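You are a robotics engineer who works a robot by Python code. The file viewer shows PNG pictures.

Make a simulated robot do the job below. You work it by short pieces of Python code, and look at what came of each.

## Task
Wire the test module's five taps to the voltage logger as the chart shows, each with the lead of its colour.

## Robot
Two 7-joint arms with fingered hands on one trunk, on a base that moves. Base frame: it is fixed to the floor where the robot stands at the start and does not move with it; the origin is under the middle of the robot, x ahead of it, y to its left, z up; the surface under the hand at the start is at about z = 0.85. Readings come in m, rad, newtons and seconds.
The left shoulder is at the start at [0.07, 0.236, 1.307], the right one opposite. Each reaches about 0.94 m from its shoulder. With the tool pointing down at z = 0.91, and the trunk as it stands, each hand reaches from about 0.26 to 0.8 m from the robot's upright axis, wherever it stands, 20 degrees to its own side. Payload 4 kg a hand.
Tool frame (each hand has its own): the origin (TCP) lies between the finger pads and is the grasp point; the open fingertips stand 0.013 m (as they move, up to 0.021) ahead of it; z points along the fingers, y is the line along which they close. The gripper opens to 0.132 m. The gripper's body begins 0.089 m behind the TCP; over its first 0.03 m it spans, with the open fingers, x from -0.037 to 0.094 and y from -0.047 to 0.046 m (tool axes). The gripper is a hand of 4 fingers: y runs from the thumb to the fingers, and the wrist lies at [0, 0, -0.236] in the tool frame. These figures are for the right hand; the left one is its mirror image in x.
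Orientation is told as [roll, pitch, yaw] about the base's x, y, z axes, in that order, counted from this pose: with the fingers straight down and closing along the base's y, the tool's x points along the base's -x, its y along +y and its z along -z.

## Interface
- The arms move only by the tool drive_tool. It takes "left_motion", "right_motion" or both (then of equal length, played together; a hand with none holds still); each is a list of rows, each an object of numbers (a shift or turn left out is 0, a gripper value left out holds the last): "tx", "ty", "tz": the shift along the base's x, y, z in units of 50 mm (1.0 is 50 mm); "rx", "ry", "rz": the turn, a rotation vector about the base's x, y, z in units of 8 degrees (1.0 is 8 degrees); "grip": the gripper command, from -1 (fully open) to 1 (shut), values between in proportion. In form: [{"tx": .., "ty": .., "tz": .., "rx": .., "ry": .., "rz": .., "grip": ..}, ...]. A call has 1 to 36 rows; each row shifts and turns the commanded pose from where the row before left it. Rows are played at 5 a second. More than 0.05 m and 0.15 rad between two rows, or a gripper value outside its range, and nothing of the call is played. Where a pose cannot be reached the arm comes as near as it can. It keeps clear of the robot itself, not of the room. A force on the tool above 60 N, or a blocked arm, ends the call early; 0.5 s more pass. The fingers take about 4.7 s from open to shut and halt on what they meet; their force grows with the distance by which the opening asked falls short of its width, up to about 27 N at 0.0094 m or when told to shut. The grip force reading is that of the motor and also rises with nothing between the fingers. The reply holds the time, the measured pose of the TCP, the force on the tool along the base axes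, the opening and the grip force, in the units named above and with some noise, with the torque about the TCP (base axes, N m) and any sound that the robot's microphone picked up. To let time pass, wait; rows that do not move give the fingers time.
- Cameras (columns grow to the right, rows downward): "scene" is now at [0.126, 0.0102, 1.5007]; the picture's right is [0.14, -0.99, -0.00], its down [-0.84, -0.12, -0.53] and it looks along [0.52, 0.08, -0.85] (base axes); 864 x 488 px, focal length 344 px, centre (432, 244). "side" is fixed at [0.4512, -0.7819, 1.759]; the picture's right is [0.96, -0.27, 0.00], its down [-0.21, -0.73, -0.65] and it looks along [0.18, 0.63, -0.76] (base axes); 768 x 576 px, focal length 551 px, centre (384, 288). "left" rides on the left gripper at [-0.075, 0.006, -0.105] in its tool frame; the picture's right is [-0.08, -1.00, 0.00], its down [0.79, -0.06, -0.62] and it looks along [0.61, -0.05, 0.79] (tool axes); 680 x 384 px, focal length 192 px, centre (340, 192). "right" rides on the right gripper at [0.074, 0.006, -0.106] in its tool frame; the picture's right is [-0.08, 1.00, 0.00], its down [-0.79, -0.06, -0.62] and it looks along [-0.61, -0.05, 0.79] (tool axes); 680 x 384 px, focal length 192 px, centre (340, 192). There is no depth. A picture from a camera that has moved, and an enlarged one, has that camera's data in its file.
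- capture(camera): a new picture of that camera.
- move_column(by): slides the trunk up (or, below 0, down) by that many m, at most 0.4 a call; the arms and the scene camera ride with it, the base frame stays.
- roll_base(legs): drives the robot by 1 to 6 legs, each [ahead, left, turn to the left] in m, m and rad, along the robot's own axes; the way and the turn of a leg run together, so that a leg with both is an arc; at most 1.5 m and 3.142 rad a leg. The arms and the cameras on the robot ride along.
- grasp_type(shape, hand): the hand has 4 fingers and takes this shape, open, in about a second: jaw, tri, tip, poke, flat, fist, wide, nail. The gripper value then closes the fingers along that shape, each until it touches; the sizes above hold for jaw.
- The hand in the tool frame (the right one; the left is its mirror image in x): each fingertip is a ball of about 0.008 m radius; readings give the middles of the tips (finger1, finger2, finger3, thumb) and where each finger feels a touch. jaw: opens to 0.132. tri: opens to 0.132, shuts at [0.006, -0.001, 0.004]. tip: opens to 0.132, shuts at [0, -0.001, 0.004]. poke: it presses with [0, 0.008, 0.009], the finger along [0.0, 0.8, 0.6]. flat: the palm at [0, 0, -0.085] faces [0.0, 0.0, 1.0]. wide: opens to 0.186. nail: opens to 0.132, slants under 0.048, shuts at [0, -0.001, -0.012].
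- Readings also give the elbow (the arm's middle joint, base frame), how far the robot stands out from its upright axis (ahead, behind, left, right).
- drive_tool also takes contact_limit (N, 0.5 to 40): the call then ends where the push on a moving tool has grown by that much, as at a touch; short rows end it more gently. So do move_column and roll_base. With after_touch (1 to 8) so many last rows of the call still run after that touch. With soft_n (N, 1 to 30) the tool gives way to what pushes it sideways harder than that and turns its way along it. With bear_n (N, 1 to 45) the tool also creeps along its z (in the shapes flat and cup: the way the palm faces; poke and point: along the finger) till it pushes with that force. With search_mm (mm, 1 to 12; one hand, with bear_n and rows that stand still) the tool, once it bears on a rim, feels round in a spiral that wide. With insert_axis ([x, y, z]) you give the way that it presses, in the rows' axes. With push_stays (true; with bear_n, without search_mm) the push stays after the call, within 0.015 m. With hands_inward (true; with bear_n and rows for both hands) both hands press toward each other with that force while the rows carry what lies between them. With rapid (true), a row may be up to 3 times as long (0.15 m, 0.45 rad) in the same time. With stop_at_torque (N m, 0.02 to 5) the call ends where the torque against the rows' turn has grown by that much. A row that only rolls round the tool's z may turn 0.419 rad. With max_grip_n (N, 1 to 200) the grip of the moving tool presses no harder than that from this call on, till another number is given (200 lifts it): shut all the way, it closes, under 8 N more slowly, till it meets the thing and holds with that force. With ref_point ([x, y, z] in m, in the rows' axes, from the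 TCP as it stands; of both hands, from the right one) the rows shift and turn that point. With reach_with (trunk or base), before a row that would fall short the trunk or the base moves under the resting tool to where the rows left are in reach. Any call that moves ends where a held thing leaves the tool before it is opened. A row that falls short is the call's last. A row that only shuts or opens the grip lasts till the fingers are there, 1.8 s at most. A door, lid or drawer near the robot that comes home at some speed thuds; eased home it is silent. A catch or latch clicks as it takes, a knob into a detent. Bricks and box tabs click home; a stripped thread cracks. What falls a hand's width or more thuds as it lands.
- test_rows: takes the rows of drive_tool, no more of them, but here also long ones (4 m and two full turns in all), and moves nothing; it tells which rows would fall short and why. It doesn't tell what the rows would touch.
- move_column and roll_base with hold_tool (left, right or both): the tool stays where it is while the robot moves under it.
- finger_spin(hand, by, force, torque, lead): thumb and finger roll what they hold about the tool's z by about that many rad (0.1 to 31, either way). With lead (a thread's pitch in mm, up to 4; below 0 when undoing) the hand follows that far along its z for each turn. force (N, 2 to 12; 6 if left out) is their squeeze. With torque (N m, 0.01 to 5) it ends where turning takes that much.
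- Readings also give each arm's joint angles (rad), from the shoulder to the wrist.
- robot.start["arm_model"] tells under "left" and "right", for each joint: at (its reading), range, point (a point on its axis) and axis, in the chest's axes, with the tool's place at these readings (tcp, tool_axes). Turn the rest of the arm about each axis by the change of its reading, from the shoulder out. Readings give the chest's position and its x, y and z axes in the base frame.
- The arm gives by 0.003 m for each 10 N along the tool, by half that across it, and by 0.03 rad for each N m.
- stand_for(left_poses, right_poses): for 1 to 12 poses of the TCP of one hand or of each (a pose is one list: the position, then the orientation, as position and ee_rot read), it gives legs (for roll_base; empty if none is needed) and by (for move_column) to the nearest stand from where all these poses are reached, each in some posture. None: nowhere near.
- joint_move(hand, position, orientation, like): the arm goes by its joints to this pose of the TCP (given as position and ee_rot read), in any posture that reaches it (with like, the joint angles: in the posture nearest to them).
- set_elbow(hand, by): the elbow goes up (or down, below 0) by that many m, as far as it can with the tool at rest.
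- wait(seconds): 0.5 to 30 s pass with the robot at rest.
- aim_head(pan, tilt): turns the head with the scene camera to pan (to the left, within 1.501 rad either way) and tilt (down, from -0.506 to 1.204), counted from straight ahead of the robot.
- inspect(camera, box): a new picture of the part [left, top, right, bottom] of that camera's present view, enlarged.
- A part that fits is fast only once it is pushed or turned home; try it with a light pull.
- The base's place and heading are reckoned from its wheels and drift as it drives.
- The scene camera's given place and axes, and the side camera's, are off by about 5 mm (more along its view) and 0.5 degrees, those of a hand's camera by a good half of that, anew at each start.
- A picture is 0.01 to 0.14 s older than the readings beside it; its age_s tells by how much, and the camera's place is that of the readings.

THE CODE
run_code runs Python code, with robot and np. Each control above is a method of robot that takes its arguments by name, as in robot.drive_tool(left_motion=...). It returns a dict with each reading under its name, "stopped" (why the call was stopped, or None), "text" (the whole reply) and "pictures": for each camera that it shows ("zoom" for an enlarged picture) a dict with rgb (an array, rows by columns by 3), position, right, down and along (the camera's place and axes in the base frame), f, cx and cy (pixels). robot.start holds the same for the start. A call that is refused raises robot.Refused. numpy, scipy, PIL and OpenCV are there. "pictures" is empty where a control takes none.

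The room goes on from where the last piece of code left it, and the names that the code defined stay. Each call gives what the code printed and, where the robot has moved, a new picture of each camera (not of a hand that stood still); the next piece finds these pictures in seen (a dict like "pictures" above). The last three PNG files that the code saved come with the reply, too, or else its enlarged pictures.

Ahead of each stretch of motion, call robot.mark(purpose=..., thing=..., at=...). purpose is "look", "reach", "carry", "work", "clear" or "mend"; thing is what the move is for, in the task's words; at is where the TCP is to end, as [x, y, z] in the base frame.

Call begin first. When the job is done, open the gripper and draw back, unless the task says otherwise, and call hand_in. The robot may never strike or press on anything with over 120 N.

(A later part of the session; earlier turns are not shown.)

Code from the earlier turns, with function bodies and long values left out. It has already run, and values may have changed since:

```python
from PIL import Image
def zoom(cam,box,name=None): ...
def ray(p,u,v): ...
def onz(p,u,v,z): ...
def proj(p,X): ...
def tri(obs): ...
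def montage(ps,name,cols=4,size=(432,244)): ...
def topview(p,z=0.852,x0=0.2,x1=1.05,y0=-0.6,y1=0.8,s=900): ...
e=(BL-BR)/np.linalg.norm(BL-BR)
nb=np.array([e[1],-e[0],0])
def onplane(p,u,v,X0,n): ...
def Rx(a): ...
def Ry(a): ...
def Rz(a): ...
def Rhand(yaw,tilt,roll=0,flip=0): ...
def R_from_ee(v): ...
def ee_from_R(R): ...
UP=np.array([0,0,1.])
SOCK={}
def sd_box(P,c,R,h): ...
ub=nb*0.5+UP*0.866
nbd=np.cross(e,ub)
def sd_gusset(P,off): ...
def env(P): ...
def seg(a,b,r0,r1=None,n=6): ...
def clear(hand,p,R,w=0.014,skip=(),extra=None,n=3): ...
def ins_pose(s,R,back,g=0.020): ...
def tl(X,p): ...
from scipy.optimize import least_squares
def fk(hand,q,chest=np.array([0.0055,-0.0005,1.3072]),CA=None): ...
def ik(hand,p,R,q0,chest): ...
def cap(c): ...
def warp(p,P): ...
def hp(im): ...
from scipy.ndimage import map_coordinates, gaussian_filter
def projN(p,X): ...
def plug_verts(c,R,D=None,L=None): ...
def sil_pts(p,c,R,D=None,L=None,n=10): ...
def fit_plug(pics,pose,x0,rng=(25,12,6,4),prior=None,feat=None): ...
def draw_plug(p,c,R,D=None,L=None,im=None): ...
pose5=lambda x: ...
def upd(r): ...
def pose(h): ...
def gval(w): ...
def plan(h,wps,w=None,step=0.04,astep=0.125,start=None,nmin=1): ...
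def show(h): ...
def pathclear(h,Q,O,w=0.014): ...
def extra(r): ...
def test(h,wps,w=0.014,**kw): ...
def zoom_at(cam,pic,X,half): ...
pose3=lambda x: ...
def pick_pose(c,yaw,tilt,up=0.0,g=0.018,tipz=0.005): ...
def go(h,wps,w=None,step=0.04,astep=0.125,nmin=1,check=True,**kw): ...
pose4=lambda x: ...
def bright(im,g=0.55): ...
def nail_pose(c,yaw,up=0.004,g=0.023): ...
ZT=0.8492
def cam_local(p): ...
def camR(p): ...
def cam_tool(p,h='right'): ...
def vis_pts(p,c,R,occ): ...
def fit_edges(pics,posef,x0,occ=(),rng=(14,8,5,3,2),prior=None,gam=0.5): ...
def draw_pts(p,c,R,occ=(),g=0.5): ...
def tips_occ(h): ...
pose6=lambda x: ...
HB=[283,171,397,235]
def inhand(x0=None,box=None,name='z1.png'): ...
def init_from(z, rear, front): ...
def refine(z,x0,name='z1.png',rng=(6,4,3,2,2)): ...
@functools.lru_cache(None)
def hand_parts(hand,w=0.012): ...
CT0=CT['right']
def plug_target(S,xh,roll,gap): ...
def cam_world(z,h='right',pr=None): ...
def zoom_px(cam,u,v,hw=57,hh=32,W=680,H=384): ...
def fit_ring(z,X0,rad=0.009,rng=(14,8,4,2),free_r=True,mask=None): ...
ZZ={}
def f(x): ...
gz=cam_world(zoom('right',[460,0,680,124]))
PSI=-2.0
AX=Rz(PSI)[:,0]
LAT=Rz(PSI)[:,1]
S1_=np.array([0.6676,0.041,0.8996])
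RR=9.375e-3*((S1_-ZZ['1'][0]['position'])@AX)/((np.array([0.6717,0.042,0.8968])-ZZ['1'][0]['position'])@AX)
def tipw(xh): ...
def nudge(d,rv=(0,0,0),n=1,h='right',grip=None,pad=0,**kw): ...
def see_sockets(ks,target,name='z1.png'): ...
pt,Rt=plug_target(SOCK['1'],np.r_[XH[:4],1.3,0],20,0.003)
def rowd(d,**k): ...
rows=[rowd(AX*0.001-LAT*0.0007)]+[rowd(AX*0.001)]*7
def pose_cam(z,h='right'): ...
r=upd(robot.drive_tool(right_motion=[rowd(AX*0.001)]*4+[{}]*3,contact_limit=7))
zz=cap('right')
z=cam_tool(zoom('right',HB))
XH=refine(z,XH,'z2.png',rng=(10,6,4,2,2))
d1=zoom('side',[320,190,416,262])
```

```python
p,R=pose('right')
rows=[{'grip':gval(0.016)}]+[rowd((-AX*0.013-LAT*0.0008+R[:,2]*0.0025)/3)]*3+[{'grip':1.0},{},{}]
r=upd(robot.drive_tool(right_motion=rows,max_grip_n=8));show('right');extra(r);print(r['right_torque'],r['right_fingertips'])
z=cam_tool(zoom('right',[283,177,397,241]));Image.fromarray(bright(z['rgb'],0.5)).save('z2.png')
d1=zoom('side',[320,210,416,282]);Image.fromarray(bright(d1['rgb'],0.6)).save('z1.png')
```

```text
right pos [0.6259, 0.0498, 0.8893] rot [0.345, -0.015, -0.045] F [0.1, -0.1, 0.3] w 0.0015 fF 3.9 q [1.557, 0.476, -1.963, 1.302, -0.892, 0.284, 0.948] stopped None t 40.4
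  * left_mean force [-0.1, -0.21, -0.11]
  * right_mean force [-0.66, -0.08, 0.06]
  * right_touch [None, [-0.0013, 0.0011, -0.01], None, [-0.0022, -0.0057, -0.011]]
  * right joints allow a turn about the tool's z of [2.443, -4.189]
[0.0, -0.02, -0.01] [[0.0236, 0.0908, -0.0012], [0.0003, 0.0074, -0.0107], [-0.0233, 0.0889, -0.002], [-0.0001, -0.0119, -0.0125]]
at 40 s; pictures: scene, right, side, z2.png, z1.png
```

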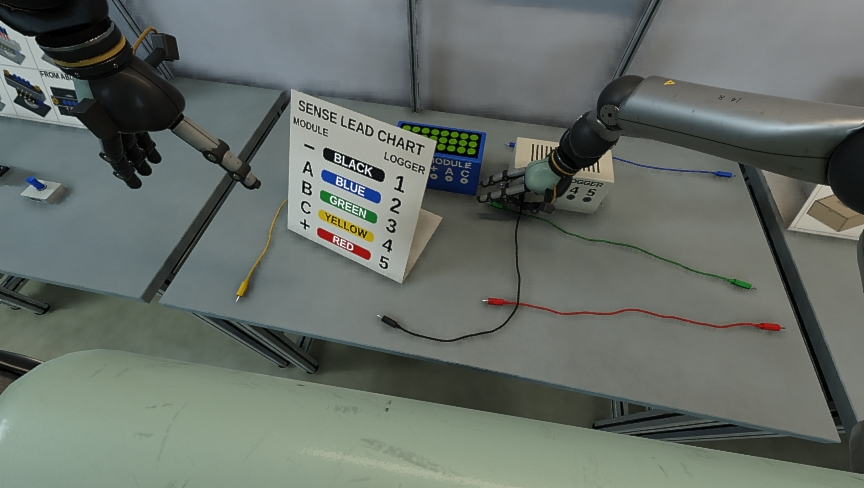

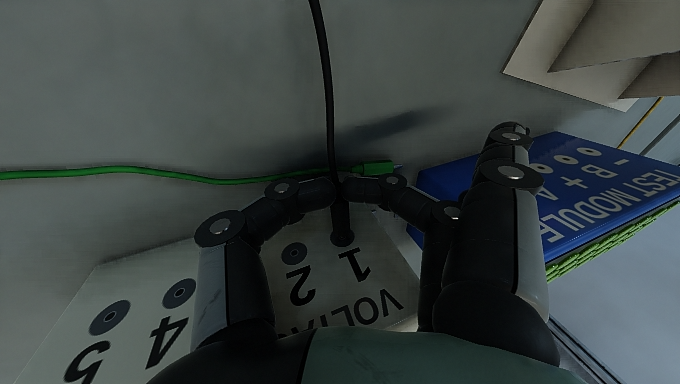

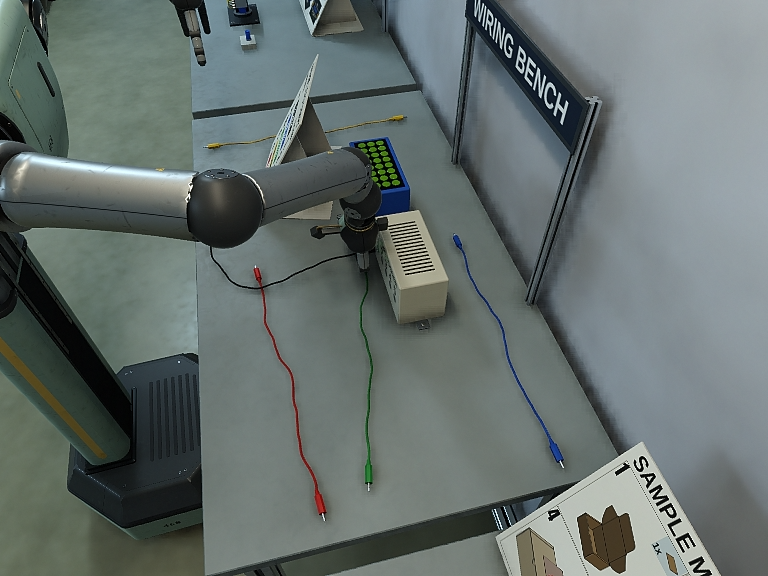

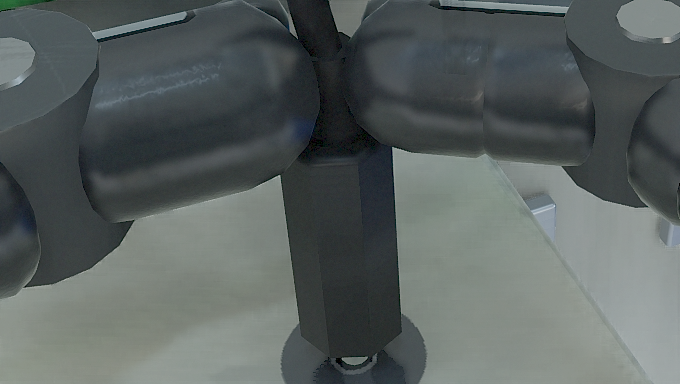

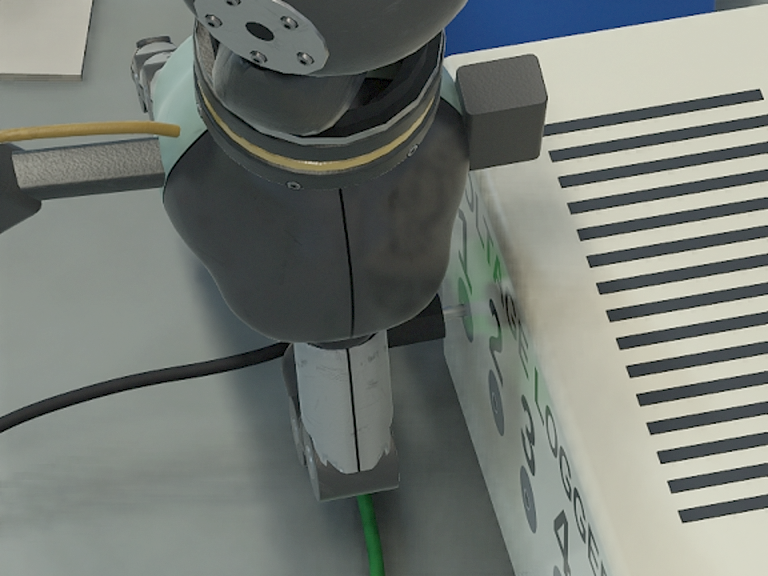

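```python
r=upd(robot.drive_tool(right_motion=[rowd(AX*0.0012)]*9+[{}]*2,contact_limit=11));show('right');extra(r);print(r['right_torque'],r['right_fingertips'])
print([l for l in r['text'].split('\n') if 'sound' in l or 'click' in l])
z=cam_tool(zoom('right',[283,177,397,241]));Image.fromarray(bright(z['rgb'],0.5)).save('z2.png')
d1=zoom('side',[320,210,416,282]);Image.fromarray(bright(d1['rgb'],0.6)).save('z1.png')
```

```text
right pos [0.6272, 0.0488, 0.8886] rot [0.345, -0.015, -0.045] F [-4.4, -0.2, 0.3] w 0.0013 fF 8.3 q [1.552, 0.475, -1.962, 1.292, -0.892, 0.286, 0.942] stopped stopped in row 8 (right hand): the force on the tool changed by as much as was asked; the commanded pose now lies on the row's line, as far along as the tool got t 42.6
  * right_touch [None, [-0.0011, 0.0022, -0.0099], None, [-0.003, -0.0059, -0.0105]]
  * right joints allow a turn about the tool's z of [2.443, -4.189]
  * stopped in row 8 (right hand) the force on the tool changed by as much as was asked; the commanded pose now lies on the row's line, as far along as the tool got
[0.03, -0.06, -0.02] [[0.0228, 0.081, 0.0028], [0.0003, 0.0074, -0.0107], [-0.0236, 0.0778, 0.0031], [-0.0005, -0.0117, -0.0128]]
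[]
at 43 s; pictures: scene, side, z2.png, z1.png
```

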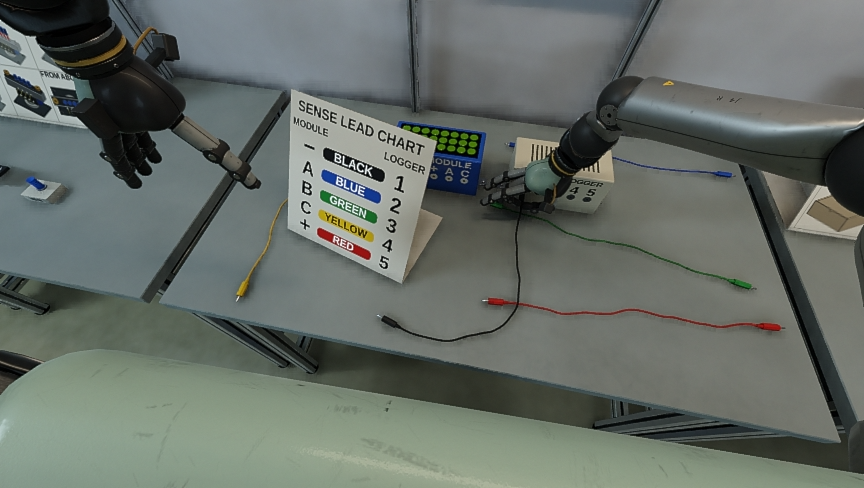

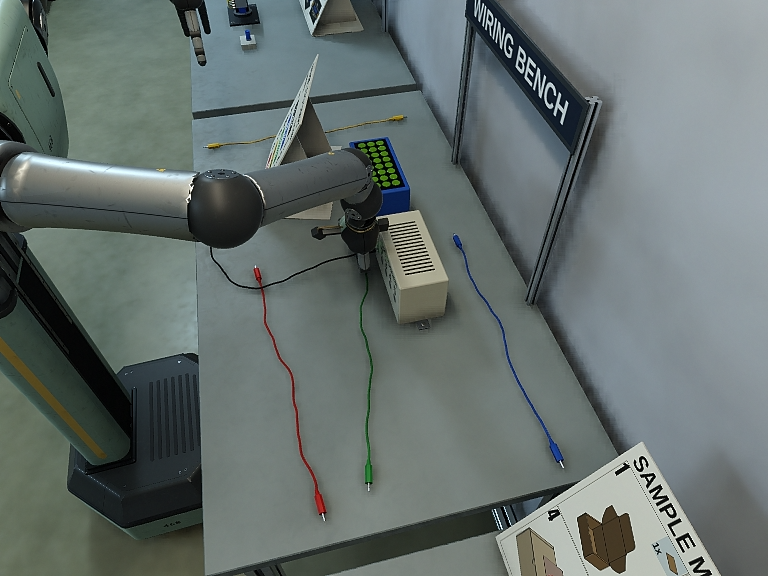

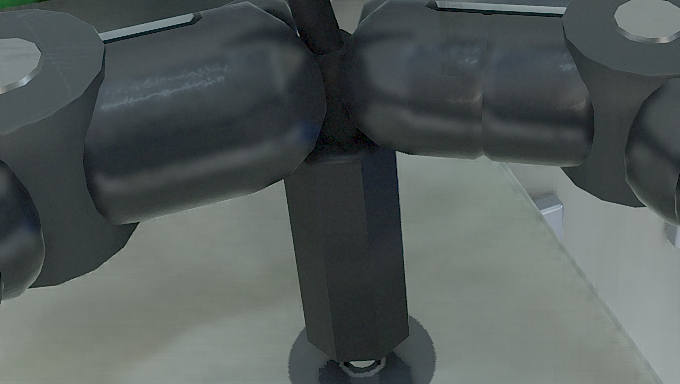

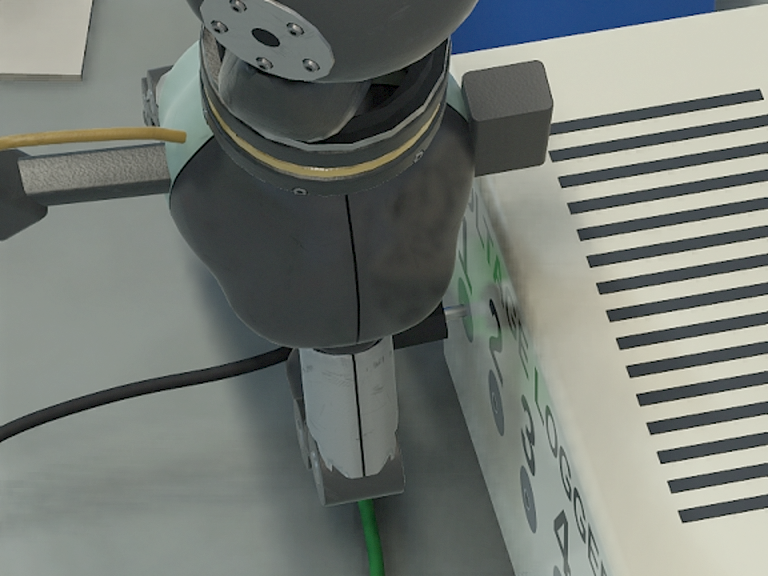

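```python
x0=init_from(z,(337,162),(360,361));print(x0)
XH=refine(z,x0,'z2.png',rng=(8,6,4,2,2))
S,d=see_sockets('245','1')
```

```text
[-0.0165 -0.0011 -0.014   0.3962  0.      0.    ]
inhand c mm [-18.9  -1.3 -11.6] yaw,pitch,roll [ 0.6 -3.2  0.4] res 0.02 97 tip [-47.9  -1.  -13.2]
   2 by ring size [-0.   0.7  0.8] on plane [0.  0.7 0.8] 0.24
   4 by ring size [-0.1  0.7  0.8] on plane [0.  0.6 0.7] 0.25
   5 by ring size [-0.2  0.7  0.8] on plane [0.  0.4 0.6] 0.31
shift [-0.1  0.7  0.8] res 0.76 | socket-tip: gap -7.2 left 0.21 up -1.00 | plug yaw -1.1 pitch-up 4.0
at 43 s; pictures: z2.png, z1.png
```

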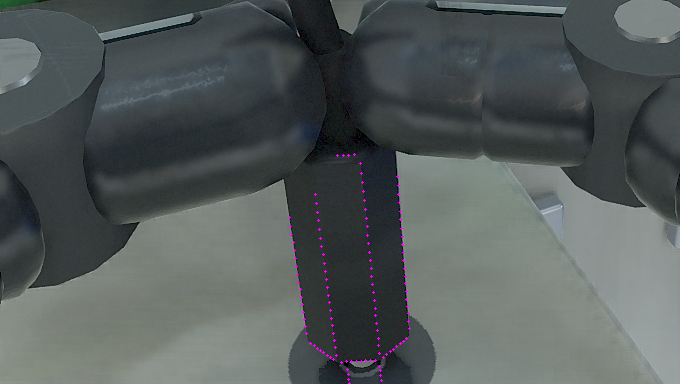

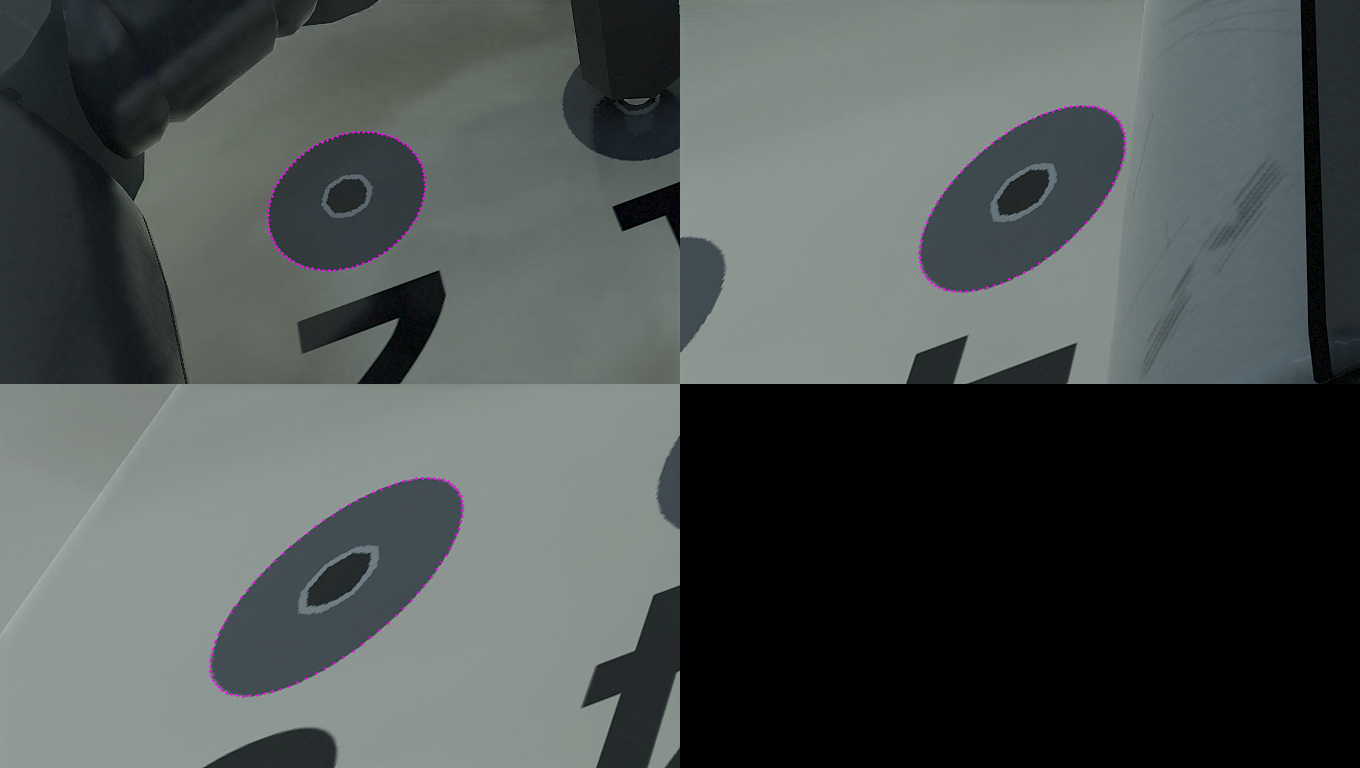

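```python
rows=[rowd(UP*0.0014-AX*0.0005-LAT*0.0002)]*2+[rowd(AX*0.0012)]*10+[{}]*2
r=upd(robot.drive_tool(right_motion=rows,contact_limit=14));show('right');extra(r);print(r['right_torque'],r['right_fingertips'])
z=cam_tool(zoom('right',[283,180,397,244]));Image.fromarray(bright(z['rgb'],0.5)).save('z2.png')
S,d=see_sockets('245','1')
d1=zoom('side',[320,210,416,282]);Image.fromarray(bright(d1['rgb'],0.6)).save('z1.png')
```

```text
right pos [0.6337, 0.0483, 0.8922] rot [0.341, -0.013, -0.042] F [-11.9, -1.5, -0.1] w 0.0009 fF 8.0 q [1.553, 0.452, -1.962, 1.244, -0.904, 0.314, 0.925] stopped None t 45.6
  * left_mean force [0.25, 0.18, 0.12]
  * right_mean force [-11.43, -0.68, 0.34]
  * right_touch [None, [-0.0011, 0.0018, -0.0097], None, [-0.0041, -0.0074, -0.0111]]
  * right joints allow a turn about the tool's z of [2.443, -4.189]
  * heard snap
[0.04, -0.05, -0.12] [[0.0228, 0.081, 0.0028], [0.0003, 0.0074, -0.0107], [-0.0232, 0.0775, 0.0043], [-0.0005, -0.0117, -0.0128]]
   2 by ring size [-0.2  0.7  1. ] on plane [0.  0.7 0.9] 0.22
   4 by ring size [-0.   0.7  1.1] on plane [0.  0.6 1. ] 0.24
   5 by ring size [-0.1  0.6  1.2] on plane [0.  0.6 1.1] 0.23
shift [-0.2  0.7  1.2] res 0.96 | socket-tip: gap -13.7 left 0.35 up -4.12 | plug yaw -0.9 pitch-up 3.9
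at 47 s; pictures: scene, right, side, z2.png, z1.png
```

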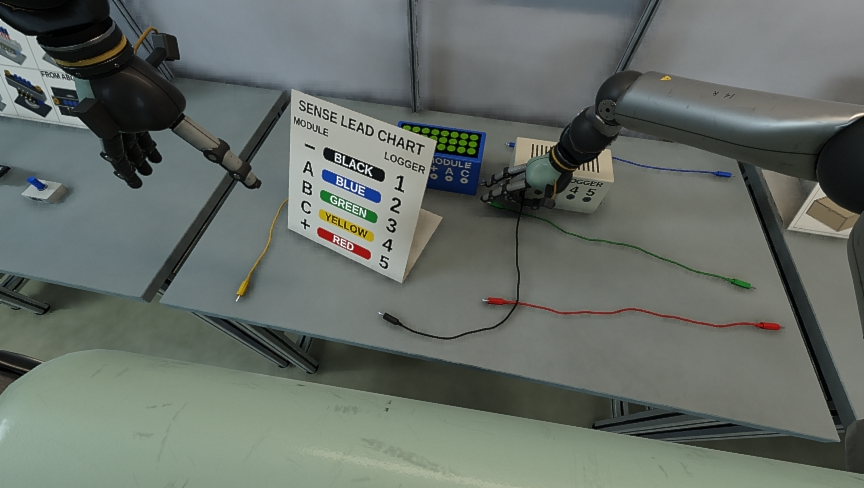

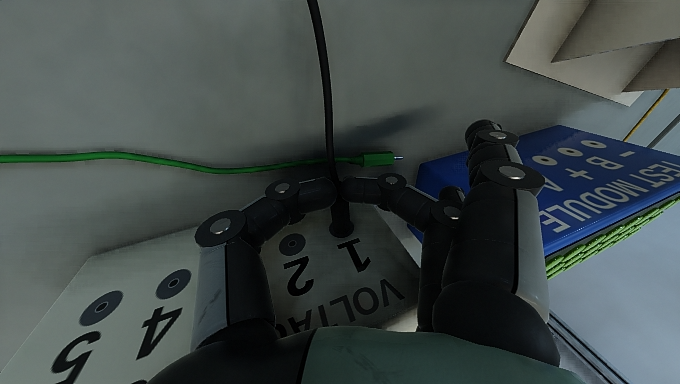

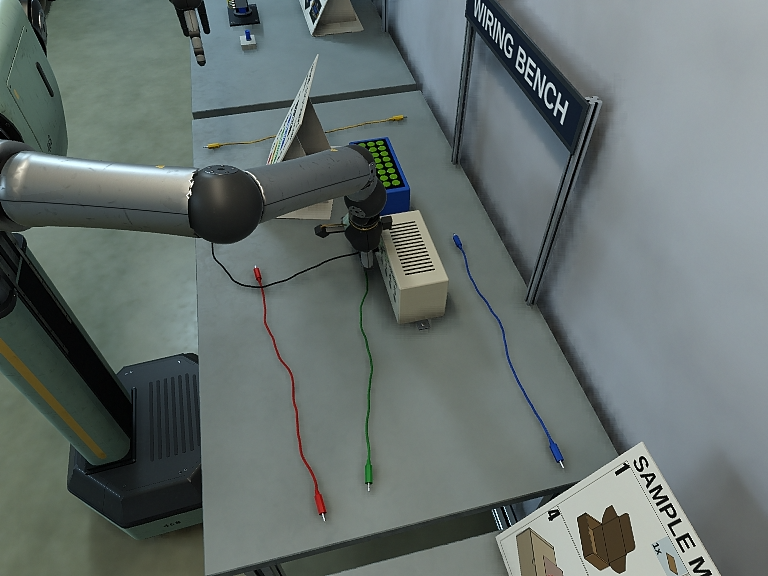

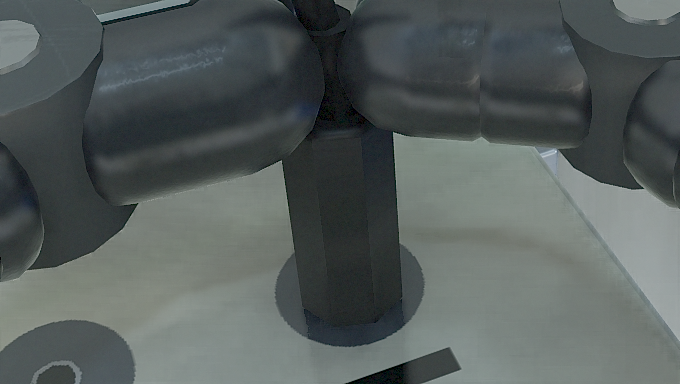

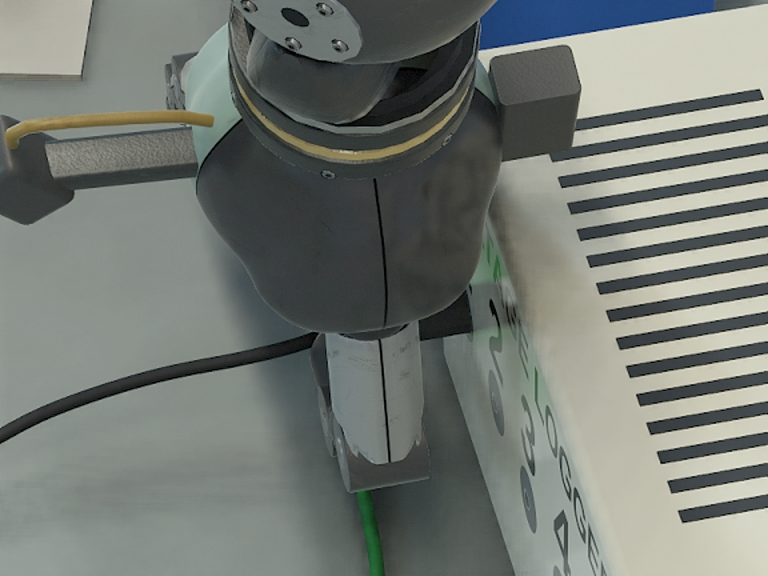

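```python
r=upd(robot.drive_tool(right_motion=[rowd(-AX*0.0021)]*3+[{}]*3));show('right');extra(r)
z=cam_tool(zoom('right',[283,180,397,244]));Image.fromarray(bright(z['rgb'],0.5)).save('z2.png')
Sx=cap('scene');zb=zoom('scene',[355,302,427,342],'z1.png')
```

```text
right pos [0.6333, 0.049, 0.8931] rot [0.345, -0.015, -0.043] F [-2.0, -0.5, -1.2] w 0.0008 fF 7.8 q [1.555, 0.464, -1.957, 1.265, -0.902, 0.3, 0.932] stopped None t 48.1
  * left_mean force [-0.17, 0.0, 0.13]
  * right_mean force [-2.19, -1.2, -0.16]
  * right_touch [None, [-0.0013, 0.0008, -0.01], None, [-0.0025, -0.0063, -0.0116]]
  * right joints allow a turn about the tool's z of [2.443, -4.189]
at 48 s; pictures: scene, side, z2.png, z1.png
```

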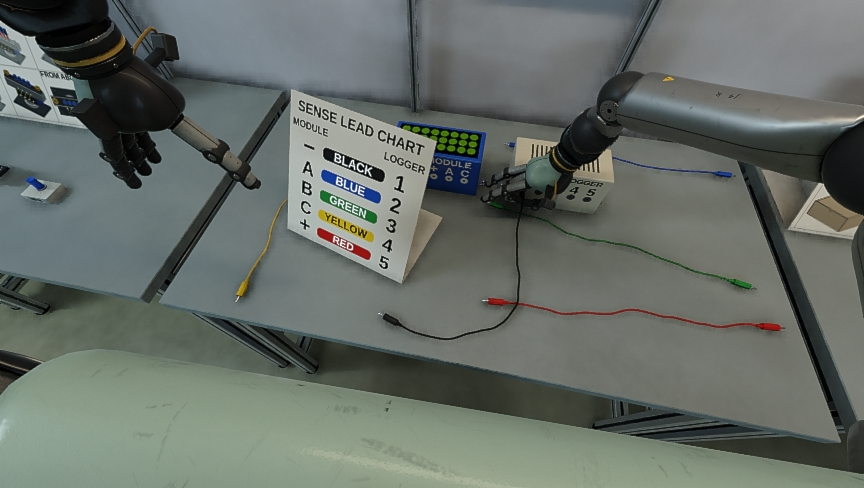

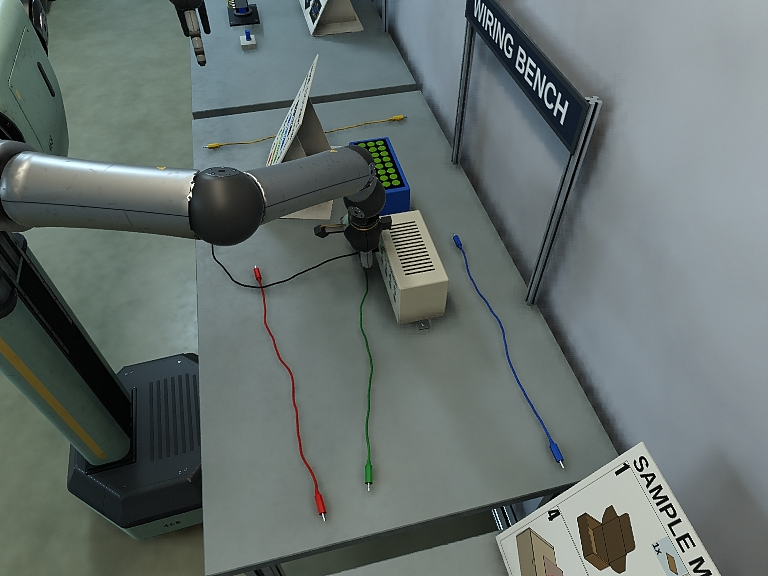

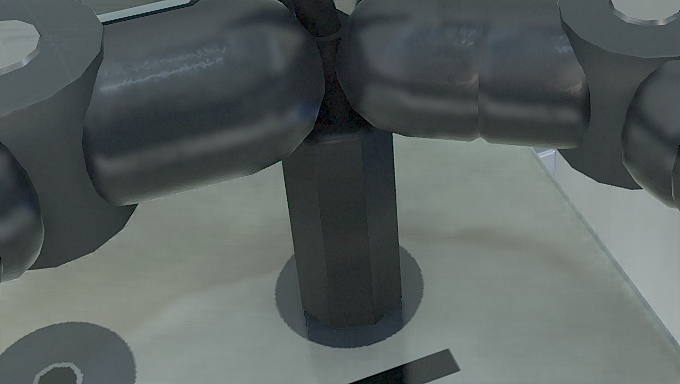

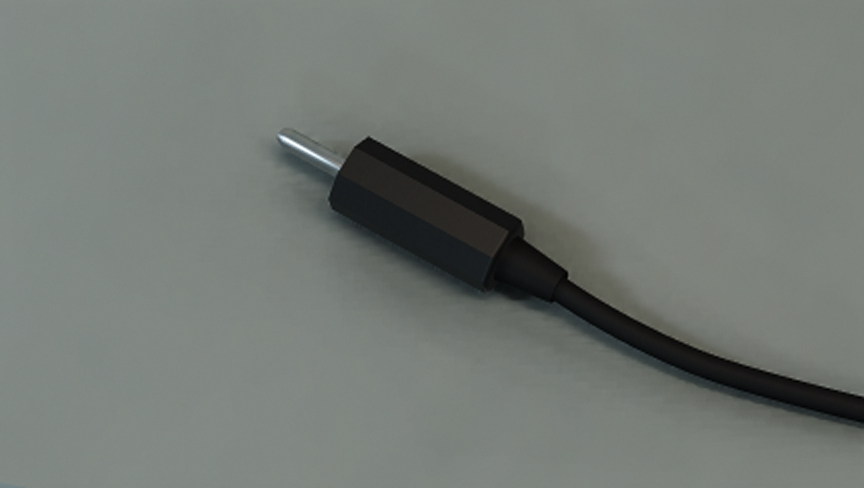

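```python
r=upd(robot.drive_tool(right_motion=[rowd(-AX*0.0016)]*2+[{}]*3));show('right');extra(r)
z=cam_tool(zoom('right',[283,180,397,244]));Image.fromarray(bright(z['rgb'],0.5)).save('z2.png')
G=onz(gz,163,254,0.8525);print(G,onz(gz,303,5,0.8525),onz(gz,341,312,0.8525))
for uv in[(400,220),(680,177)]:
    X=onplane(gz,*uv,G,e);print(X,(X-G)@nb,(X-G)[2])
g1=zoom('side',[240,50,368,146],'z3.png')
A=onz(zb,278,134,0.8575);B=onz(zb,562,288,0.8575);dd=A-B;c=B+dd*25/54;print(c,np.degrees(np.arctan2(dd[1],dd[0])))
```

```text
right pos [0.6318, 0.048, 0.893] rot [0.345, -0.017, -0.043] F [5.0, -1.9, -0.4] w 0.0004 fF 7.6 q [1.557, 0.473, -1.953, 1.283, -0.901, 0.291, 0.935] stopped None t 49.3
  * left_mean force [0.06, -0.11, -0.3]
  * right_mean force [4.42, -0.91, -0.34]
  * right_touch [None, [-0.0016, 0.0014, -0.0097], None, [-0.0008, -0.0044, -0.0102]]
  * right joints allow a turn about the tool's z of [2.443, -4.189]
[0.6025 0.2752 0.8525] [0.5412 0.2936 0.8525] [0.6581 0.4465 0.8525]
[0.5888 0.2798 0.9042] -0.014416832941368191 0.0517260703815412
[0.5782 0.2833 0.9421] -0.025564833941031928 0.08958358422883672
[0.3396 0.2797 0.8575] 70.16291389987019
at 49 s; pictures: scene, side, z2.png, z3.png
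```

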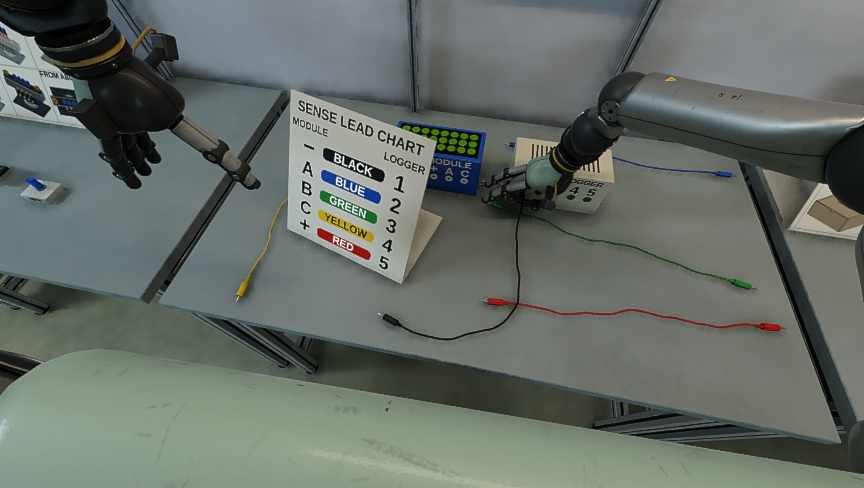

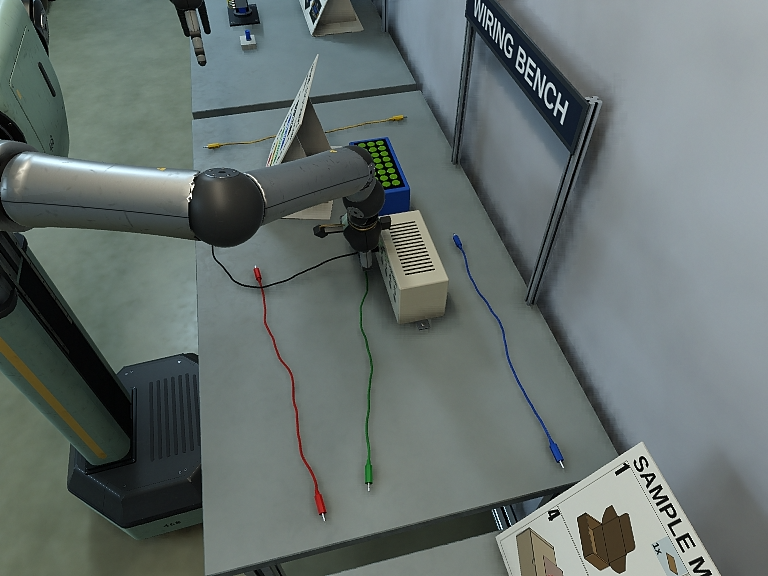

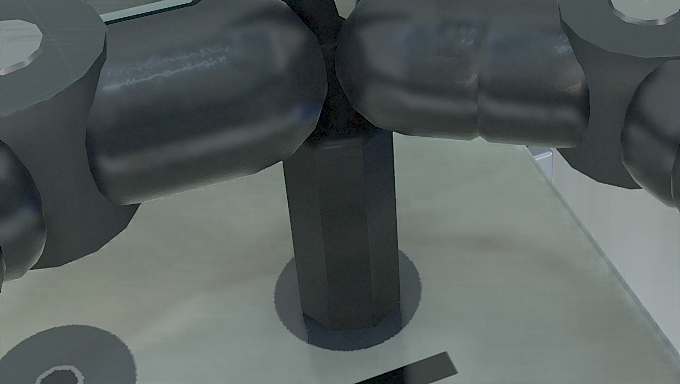

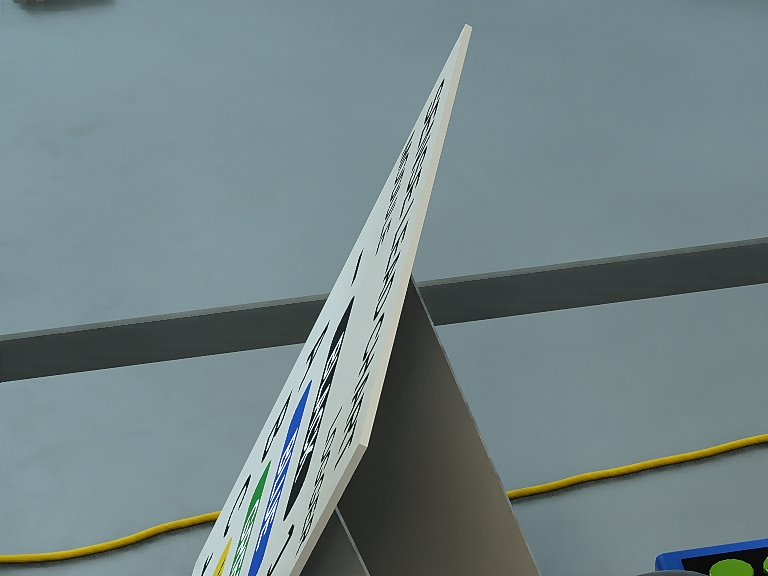

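```python
CB=G-nb*0.174-e*0.059;CB[2]=0.851;print(CB)
def sd_gusset(P,off):
    d=P-CB;a=d@nb;h=d[:,2];w=np.abs(d@e-off)-0.0012
    n2=np.array([1,0.285]);n2/=np.linalg.norm(n2)
    s=np.maximum((a-0.1745)*n2[0]+h*n2[1],-(a*0.866-h*0.5))
    return np.where((s>0)&(w>0),np.hypot(s,w),np.maximum(s,w))
DONE=['1']
def env(P):
    d={'table':P[:,2]-ZT,
     'logger':sd_box(P,np.array([*(SOCK['3']+AX*0.05)[:2],0.906]),Rz(PSI),np.array([0.047,0.102,0.055]))-0.003,
     'module':sd_box(P,np.array([*(SOCK['+']+AX*0.05)[:2],0.906]),Rz(PSI),np.array([0.047,0.102,0.055]))-0.003,
     'cells':sd_box(P,np.array([*(SOCK['+']+AX*0.05)[:2],0.906]),Rz(PSI),np.array([0.036,0.092,0.0615])),
     'board':sd_box(P,CB+e*0.15+ub*0.15,np.stack([e,ub,nbd],1),np.array([0.151,0.151,0.004])),
     'gusset':np.minimum(sd_gusset(P,0.060),sd_gusset(P,0.24)),
     'wall':1.0-(P@AX),
     'post':np.minimum(np.hypot(P[:,0]-0.955,P[:,1]+0.156),np.hypot(P[:,0]-0.972,P[:,1]-0.345))-0.016}
    for k in DONE: d['plug'+k]=sd_box(P,SOCK[k]-AX*0.02,Rz(PSI),np.array([0.016,0,0]))-0.006
    return d
def pinch_pose(S,th,ro,dist,cz=-0.0095):
    R=Rhand(PSI,th,ro);return S-AX*dist-R@np.array([0,-0.002,cz]),R
for s in '-B':
    print(s,'   ',' '.join('%21d'%ro for ro in (range(34,50,3) if s=='-' else range(20,36,3))))
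    for th in range(0,18,3):
        row=[]
        for ro in (range(34,50,3) if s=='-' else range(20,36,3)):
            t=''
            for dist in(0.043,0.033):
                c=clear('right',*pinch_pose(SOCK[s],th,ro,dist),0.012)[0];t+='%4.0f %s/%s '%(c[0],c[1][:3],c[2][:1])
            row.append(t)
        print('%4d'%th,'|'.join(row))
for th,ro in[(0,38),(6,40),(9,42),(12,43)]:
    print(th,ro,clear('right',*pinch_pose(SOCK['-'],th,ro,0.043),0.012,n=5),'\n    ',clear('right',*pinch_pose(SOCK['-'],th,ro,0.033),0.012,n=5))
```

```text
[0.4188 0.2746 0.851 ]
-                        34                    37                    40                    43                    46                    49
   0    4 cam/g   -4 bod/m |   4 box/c   -5 bod/m |   2 box/c   -5 bod/m |  -2 box/m   -6 box/c |  -6 box/m   -9 box/c | -10 box/m  -13 box/c 
   3    3 cam/g    0 cam/g |   7 box/m    0 bod/m |   4 box/m    0 bod/m |   0 box/m   -3 box/c |  -4 box/m   -6 box/c |  -8 box/m   -8 box/m 
   6    2 cam/g   -1 cam/g |   7 cam/g    4 cam/g |   7 box/m    5 spa/m |   4 box/m    1 box/m |   0 box/m   -3 box/m |  -3 box/m   -7 box/m 
   9    1 cam/g   -2 cam/g |   5 cam/g    2 cam/g |   9 cam/g    6 cam/g |   8 box/m    3 box/m |   5 box/m   -1 box/m |   2 box/m   -5 box/m 
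  12   -3 wri/b   -3 cam/g |   4 cam/g    1 cam/g |   7 cam/g    4 cam/g |   7 bod/g    6 box/m |   8 bod/g    3 box/m |   8 box/m   -0 box/m 
  15  -10 wri/b   -5 cam/g |  -0 wri/b   -1 cam/g |   2 bod/g    2 cam/g |   2 bod/g    6 cam/g |   3 bod/g    7 box/m |   4 bod/g    5 box/m 
B                        20                    23                    26                    29                    32                    35
   0   10 spa/m    0 spa/m |  10 bod/m    0 spa/m |   8 bod/m   -0 bod/m |   7 bod/m   -2 bod/m |   6 bod/m   -4 bod/m |   5 bod/m   -5 bod/m 
   3   10 cam/b    2 spa/m |  12 spa/m    2 spa/m |  12 spa/m    2 spa/m |  12 bod/m    2 spa/m |  11 bod/m    1 bod/m |   9 box/m    0 bod/m 
   6    3 wri/b    3 spa/m |   7 wri/b    3 spa/m |  12 cam/b    2 spa/m |  12 spa/m    2 spa/m |  12 spa/m    2 spa/m |  12 spa/m    2 spa/m 
   9   -8 wri/b    1 wri/b |  -3 wri/b    3 spa/m |   4 wri/b    3 spa/m |  11 cam/b    3 spa/m |  12 spa/m    3 spa/m |  12 spa/m    2 spa/m 
  12  -19 wri/b  -10 wri/b | -12 wri/b   -5 wri/b |  -3 wri/b    3 wri/b |   7 wri/b    3 spa/m |  11 cam/b    3 spa/m |  12 spa/m    2 spa/m 
  15  -28 wri/b  -21 wri/b | -18 wri/b  -13 wri/b |  -8 wri/b   -4 wri/b |   3 wri/b    4 spa/m |   9 cam/b    3 spa/m |  11 cam/b    2 spa/m 
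0 38 [(3.3, 'box', 'cells'), (3.9, 'box', 'module'), (5.0, 'body', 'module'), (10.2, 'cam', 'gusset'), (10.9, 'spare', 'module')] 
     [(-5.0, 'body', 'module'), (0.4, 'box', 'cells'), (1.0, 'spare', 'module'), (3.9, 'box', 'module'), (7.6, 'cam', 'gusset')]
6 40 [(7.0, 'box', 'module'), (10.8, 'cam', 'gusset'), (12.2, 'box', 'cells'), (14.0, 'cam', 'board'), (14.4, 'spare', 'module')] 
     [(4.6, 'spare', 'module'), (4.9, 'box', 'cells'), (5.0, 'box', 'module'), (5.1, 'body', 'module'), (7.9, 'cam', 'gusset')]
9 42 [(8.9, 'box', 'module'), (11.7, 'cam', 'gusset'), (12.4, 'body', 'gusset'), (12.5, 'cam', 'board'), (15.5, 'spare', 'module')] 
     [(4.4, 'box', 'module'), (5.9, 'spare', 'module'), (8.0, 'box', 'cells'), (8.9, 'cam', 'gusset'), (10.1, 'body', 'module')]
12 43 [(7.4, 'body', 'gusset'), (10.3, 'cam', 'board'), (11.0, 'cam', 'gusset'), (12.7, 'box', 'module'), (15.8, 'spare', 'gusset')] 
     [(6.4, 'box', 'module'), (7.2, 'spare', 'module'), (8.1, 'cam', 'gusset'), (12.7, 'box', 'cells'), (15.2, 'body', 'module')]
at 49 s; pictures: none, as the robot has not moved
```

```python
def nail_pose(c,yaw,up=0.004,g=0.023,tilt=0,roll=0):
    R=Rhand(yaw,tilt,roll);ball=np.array([c[0],c[1],ZT+0.0092+up])-Rz(yaw)[:,0]*(g-0.015)
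    return ball-R@np.array([0,-0.0012,-0.0123]),R
def release_then(wps,w=0.022,up=0.03,**kw):
    p,R=pose('right');wps=[(p-R[:,2]*up-AX*0.006,R)]+wps
    rows,Q,O=plan('right',wps,step=0.035);print(len(rows),min((clear('right',q,o,0.022)[0],i) for i,(q,o) in enumerate(zip(Q,O)) if i>0))
    t=robot.test_rows(right_motion=rows[:36])['text']
    if 'every row is in reach' not in t: raise RuntimeError(t)
    return rows
pp,Rp=nail_pose(c,70,up=0.035,tilt=9)
rows=release_then([([0.47,0.06,0.96],Rhand(25,5,5)),([0.335,0.21,0.92],Rp),(pp,Rp)])
robot.mark(purpose='clear',thing='black plug in logger 1',at=[0.626,0.038,0.92])
r=upd(robot.drive_tool(right_motion=[{'grip':gval(0.022)}]));show('right')
robot.mark(purpose='reach',thing='black lead, second plug',at=list(map(float,nail_pose(c,70,up=0,tilt=9)[0])))
r=upd(robot.drive_tool(right_motion=rows));show('right');extra(r);print(r['right_fingertips'])
def see_plug(c,yaw,name='z1.png',rng=(30,20,12,6,4)):
    H=cam_world(cap('right'));z=cam_world(zoom_px('right',*proj(H,[c[0],c[1],ZT+0.006]),64,36));best=None
    for dx,dy in[(0,0),(0.003,0),(-0.003,0),(0,0.003),(0,-0.003)]:
        x,res=fit_plug([z],pose3,[c[0]+dx,c[1]+dy,yaw],rng=rng)
        im=gaussian_filter(np.sqrt(z['rgb'].astype(float)),(2,2,0));gm=np.sqrt(sum((g**2).sum(2) for g in np.gradient(im,axis=(0,1))))
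        sp=np.array(sil_pts(z,*pose3(x)));U=projN(z,plug_verts(*pose3(x)));P=U[sp[:,0].astype(int)]*(1-sp[:,2:3])+U[sp[:,1].astype(int)]*sp[:,2:3]
        sc=np.sqrt(map_coordinates(gm,[P[:,1]-.5,P[:,0]-.5],order=1)).mean()
        if best is None or sc>best[0]: best=(sc,x,res)
    x=best[1];x4,res=fit_plug([z],pose4,[x[0],x[1],ZT+0.006,x[2]],rng=(6,4,3))
    Image.fromarray(draw_plug(z,*pose3(x),im=bright(z['rgb'],0.6))).save(name);print('plug',x,round(best[2],2),'free z',x4,round(res,2));return x
xp=see_plug(c,70)
d1=zoom('side',[320,210,416,282]);Image.fromarray(bright(d1['rgb'],0.6)).save('z2.png')
```

```text
Traceback (most recent call last):
  File "code41", line 11, in <module>
    pp,Rp=nail_pose(c,70,up=0.035,tilt=9)
          ~~~~~~~~~^^^^^^^^^^^^^^^^^^^^^^
  File "code41", line 3, in nail_pose
    R=Rhand(yaw,tilt,roll);ball=np.array([c[0],c[1],ZT+0.0092+up])-Rz(yaw)[:,0]*(g-0.015)
                                ~~~~~~~~~~~~~~~~~~~~~~~~~~~~~~~~~~^~~~~~~~~~~~~~~~~~~~~~~
numpy._core._exceptions._UFuncNoLoopError: ufunc 'subtract' did not contain a loop with signature matching types (dtype('<U32'), dtype('float64')) -> None
at 49 s; pictures: none, as the robot has not moved
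```

```python
cP=np.array([0.3385,0.279])
pp,Rp=nail_pose(cP,70,up=0.035,tilt=9)
rows=release_then([([0.47,0.06,0.96],Rhand(25,5,5)),([0.335,0.21,0.92],Rp),(pp,Rp)])
def see_plug(c,yaw,name='z1.png',rng=(30,20,12,6,4)):
    H=cam_world(cap('right'));z=cam_world(zoom_px('right',*proj(H,[c[0],c[1],ZT+0.006]),64,36));best=None
    im=gaussian_filter(np.sqrt(z['rgb'].astype(float)),(2,2,0));gm=np.sqrt(sum((g**2).sum(2) for g in np.gradient(im,axis=(0,1))))
    for dx,dy in[(0,0),(0.003,0),(-0.003,0),(0,0.003),(0,-0.003)]:
        x,res=fit_plug([z],pose3,[c[0]+dx,c[1]+dy,yaw],rng=rng)
        sp=np.array(sil_pts(z,*pose3(x)));U=projN(z,plug_verts(*pose3(x)));P=U[sp[:,0].astype(int)]*(1-sp[:,2:3])+U[sp[:,1].astype(int)]*sp[:,2:3]
        sc=np.sqrt(map_coordinates(gm,[P[:,1]-.5,P[:,0]-.5],order=1)).mean()
        if best is None or sc>best[0]: best=(sc,x,res)
    x=best[1];x4,res=fit_plug([z],pose4,[x[0],x[1],ZT+0.006,x[2]],rng=(6,4,3))
    Image.fromarray(draw_plug(z,*pose3(x),im=bright(z['rgb'],0.6))).save(name);print('plug',x,round(best[2],2),'free z',x4,round(res,2));return x
fl=lambda v:[float(a) for a in v]
robot.mark(purpose='clear',thing='black plug in logger 1',at=[0.626,0.038,0.92])
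r=upd(robot.drive_tool(right_motion=[{'grip':gval(0.022)}]));show('right')
robot.mark(purpose='reach',thing='black lead, second plug',at=fl(nail_pose(cP,70,up=0,tilt=9)[0]))
r=upd(robot.drive_tool(right_motion=rows));show('right');extra(r);print(r['right_fingertips'])
xp=see_plug(cP,70)
d1=zoom('side',[320,210,416,282]);Image.fromarray(bright(d1['rgb'],0.6)).save('z2.png')
```

```text
16 ((10.5, 'spare', 'logger'), 1)
right pos [0.6318, 0.0483, 0.8936] rot [0.344, -0.018, -0.041] F [0.2, 0.2, -0.3] w 0.0229 fF 0.0 q [1.557, 0.468, -1.955, 1.276, -0.904, 0.297, 0.934] stopped None t 51.4
right pos [0.3329, 0.2748, 0.8809] rot [0.005, -0.159, 1.221] F [-0.4, -0.5, 0.2] w 0.0232 fF 0.1 q [1.597, -0.108, -1.983, 1.89, -1.047, -0.209, 0.74] stopped None t 55.1
  * right joints allow a turn about the tool's z of [2.443, -2.967]
[[0.0223, 0.1021, -0.0119], [0.0004, 0.019, -0.0108], [-0.0228, 0.1033, -0.0119], [0.0002, -0.0213, -0.0131]]
plug [ 0.3334  0.2787 70.4527] 0.52 free z [ 0.3333  0.2785  0.8554 70.4719] 0.52
at 55 s; pictures: scene, right, side, z1.png, z2.png
```

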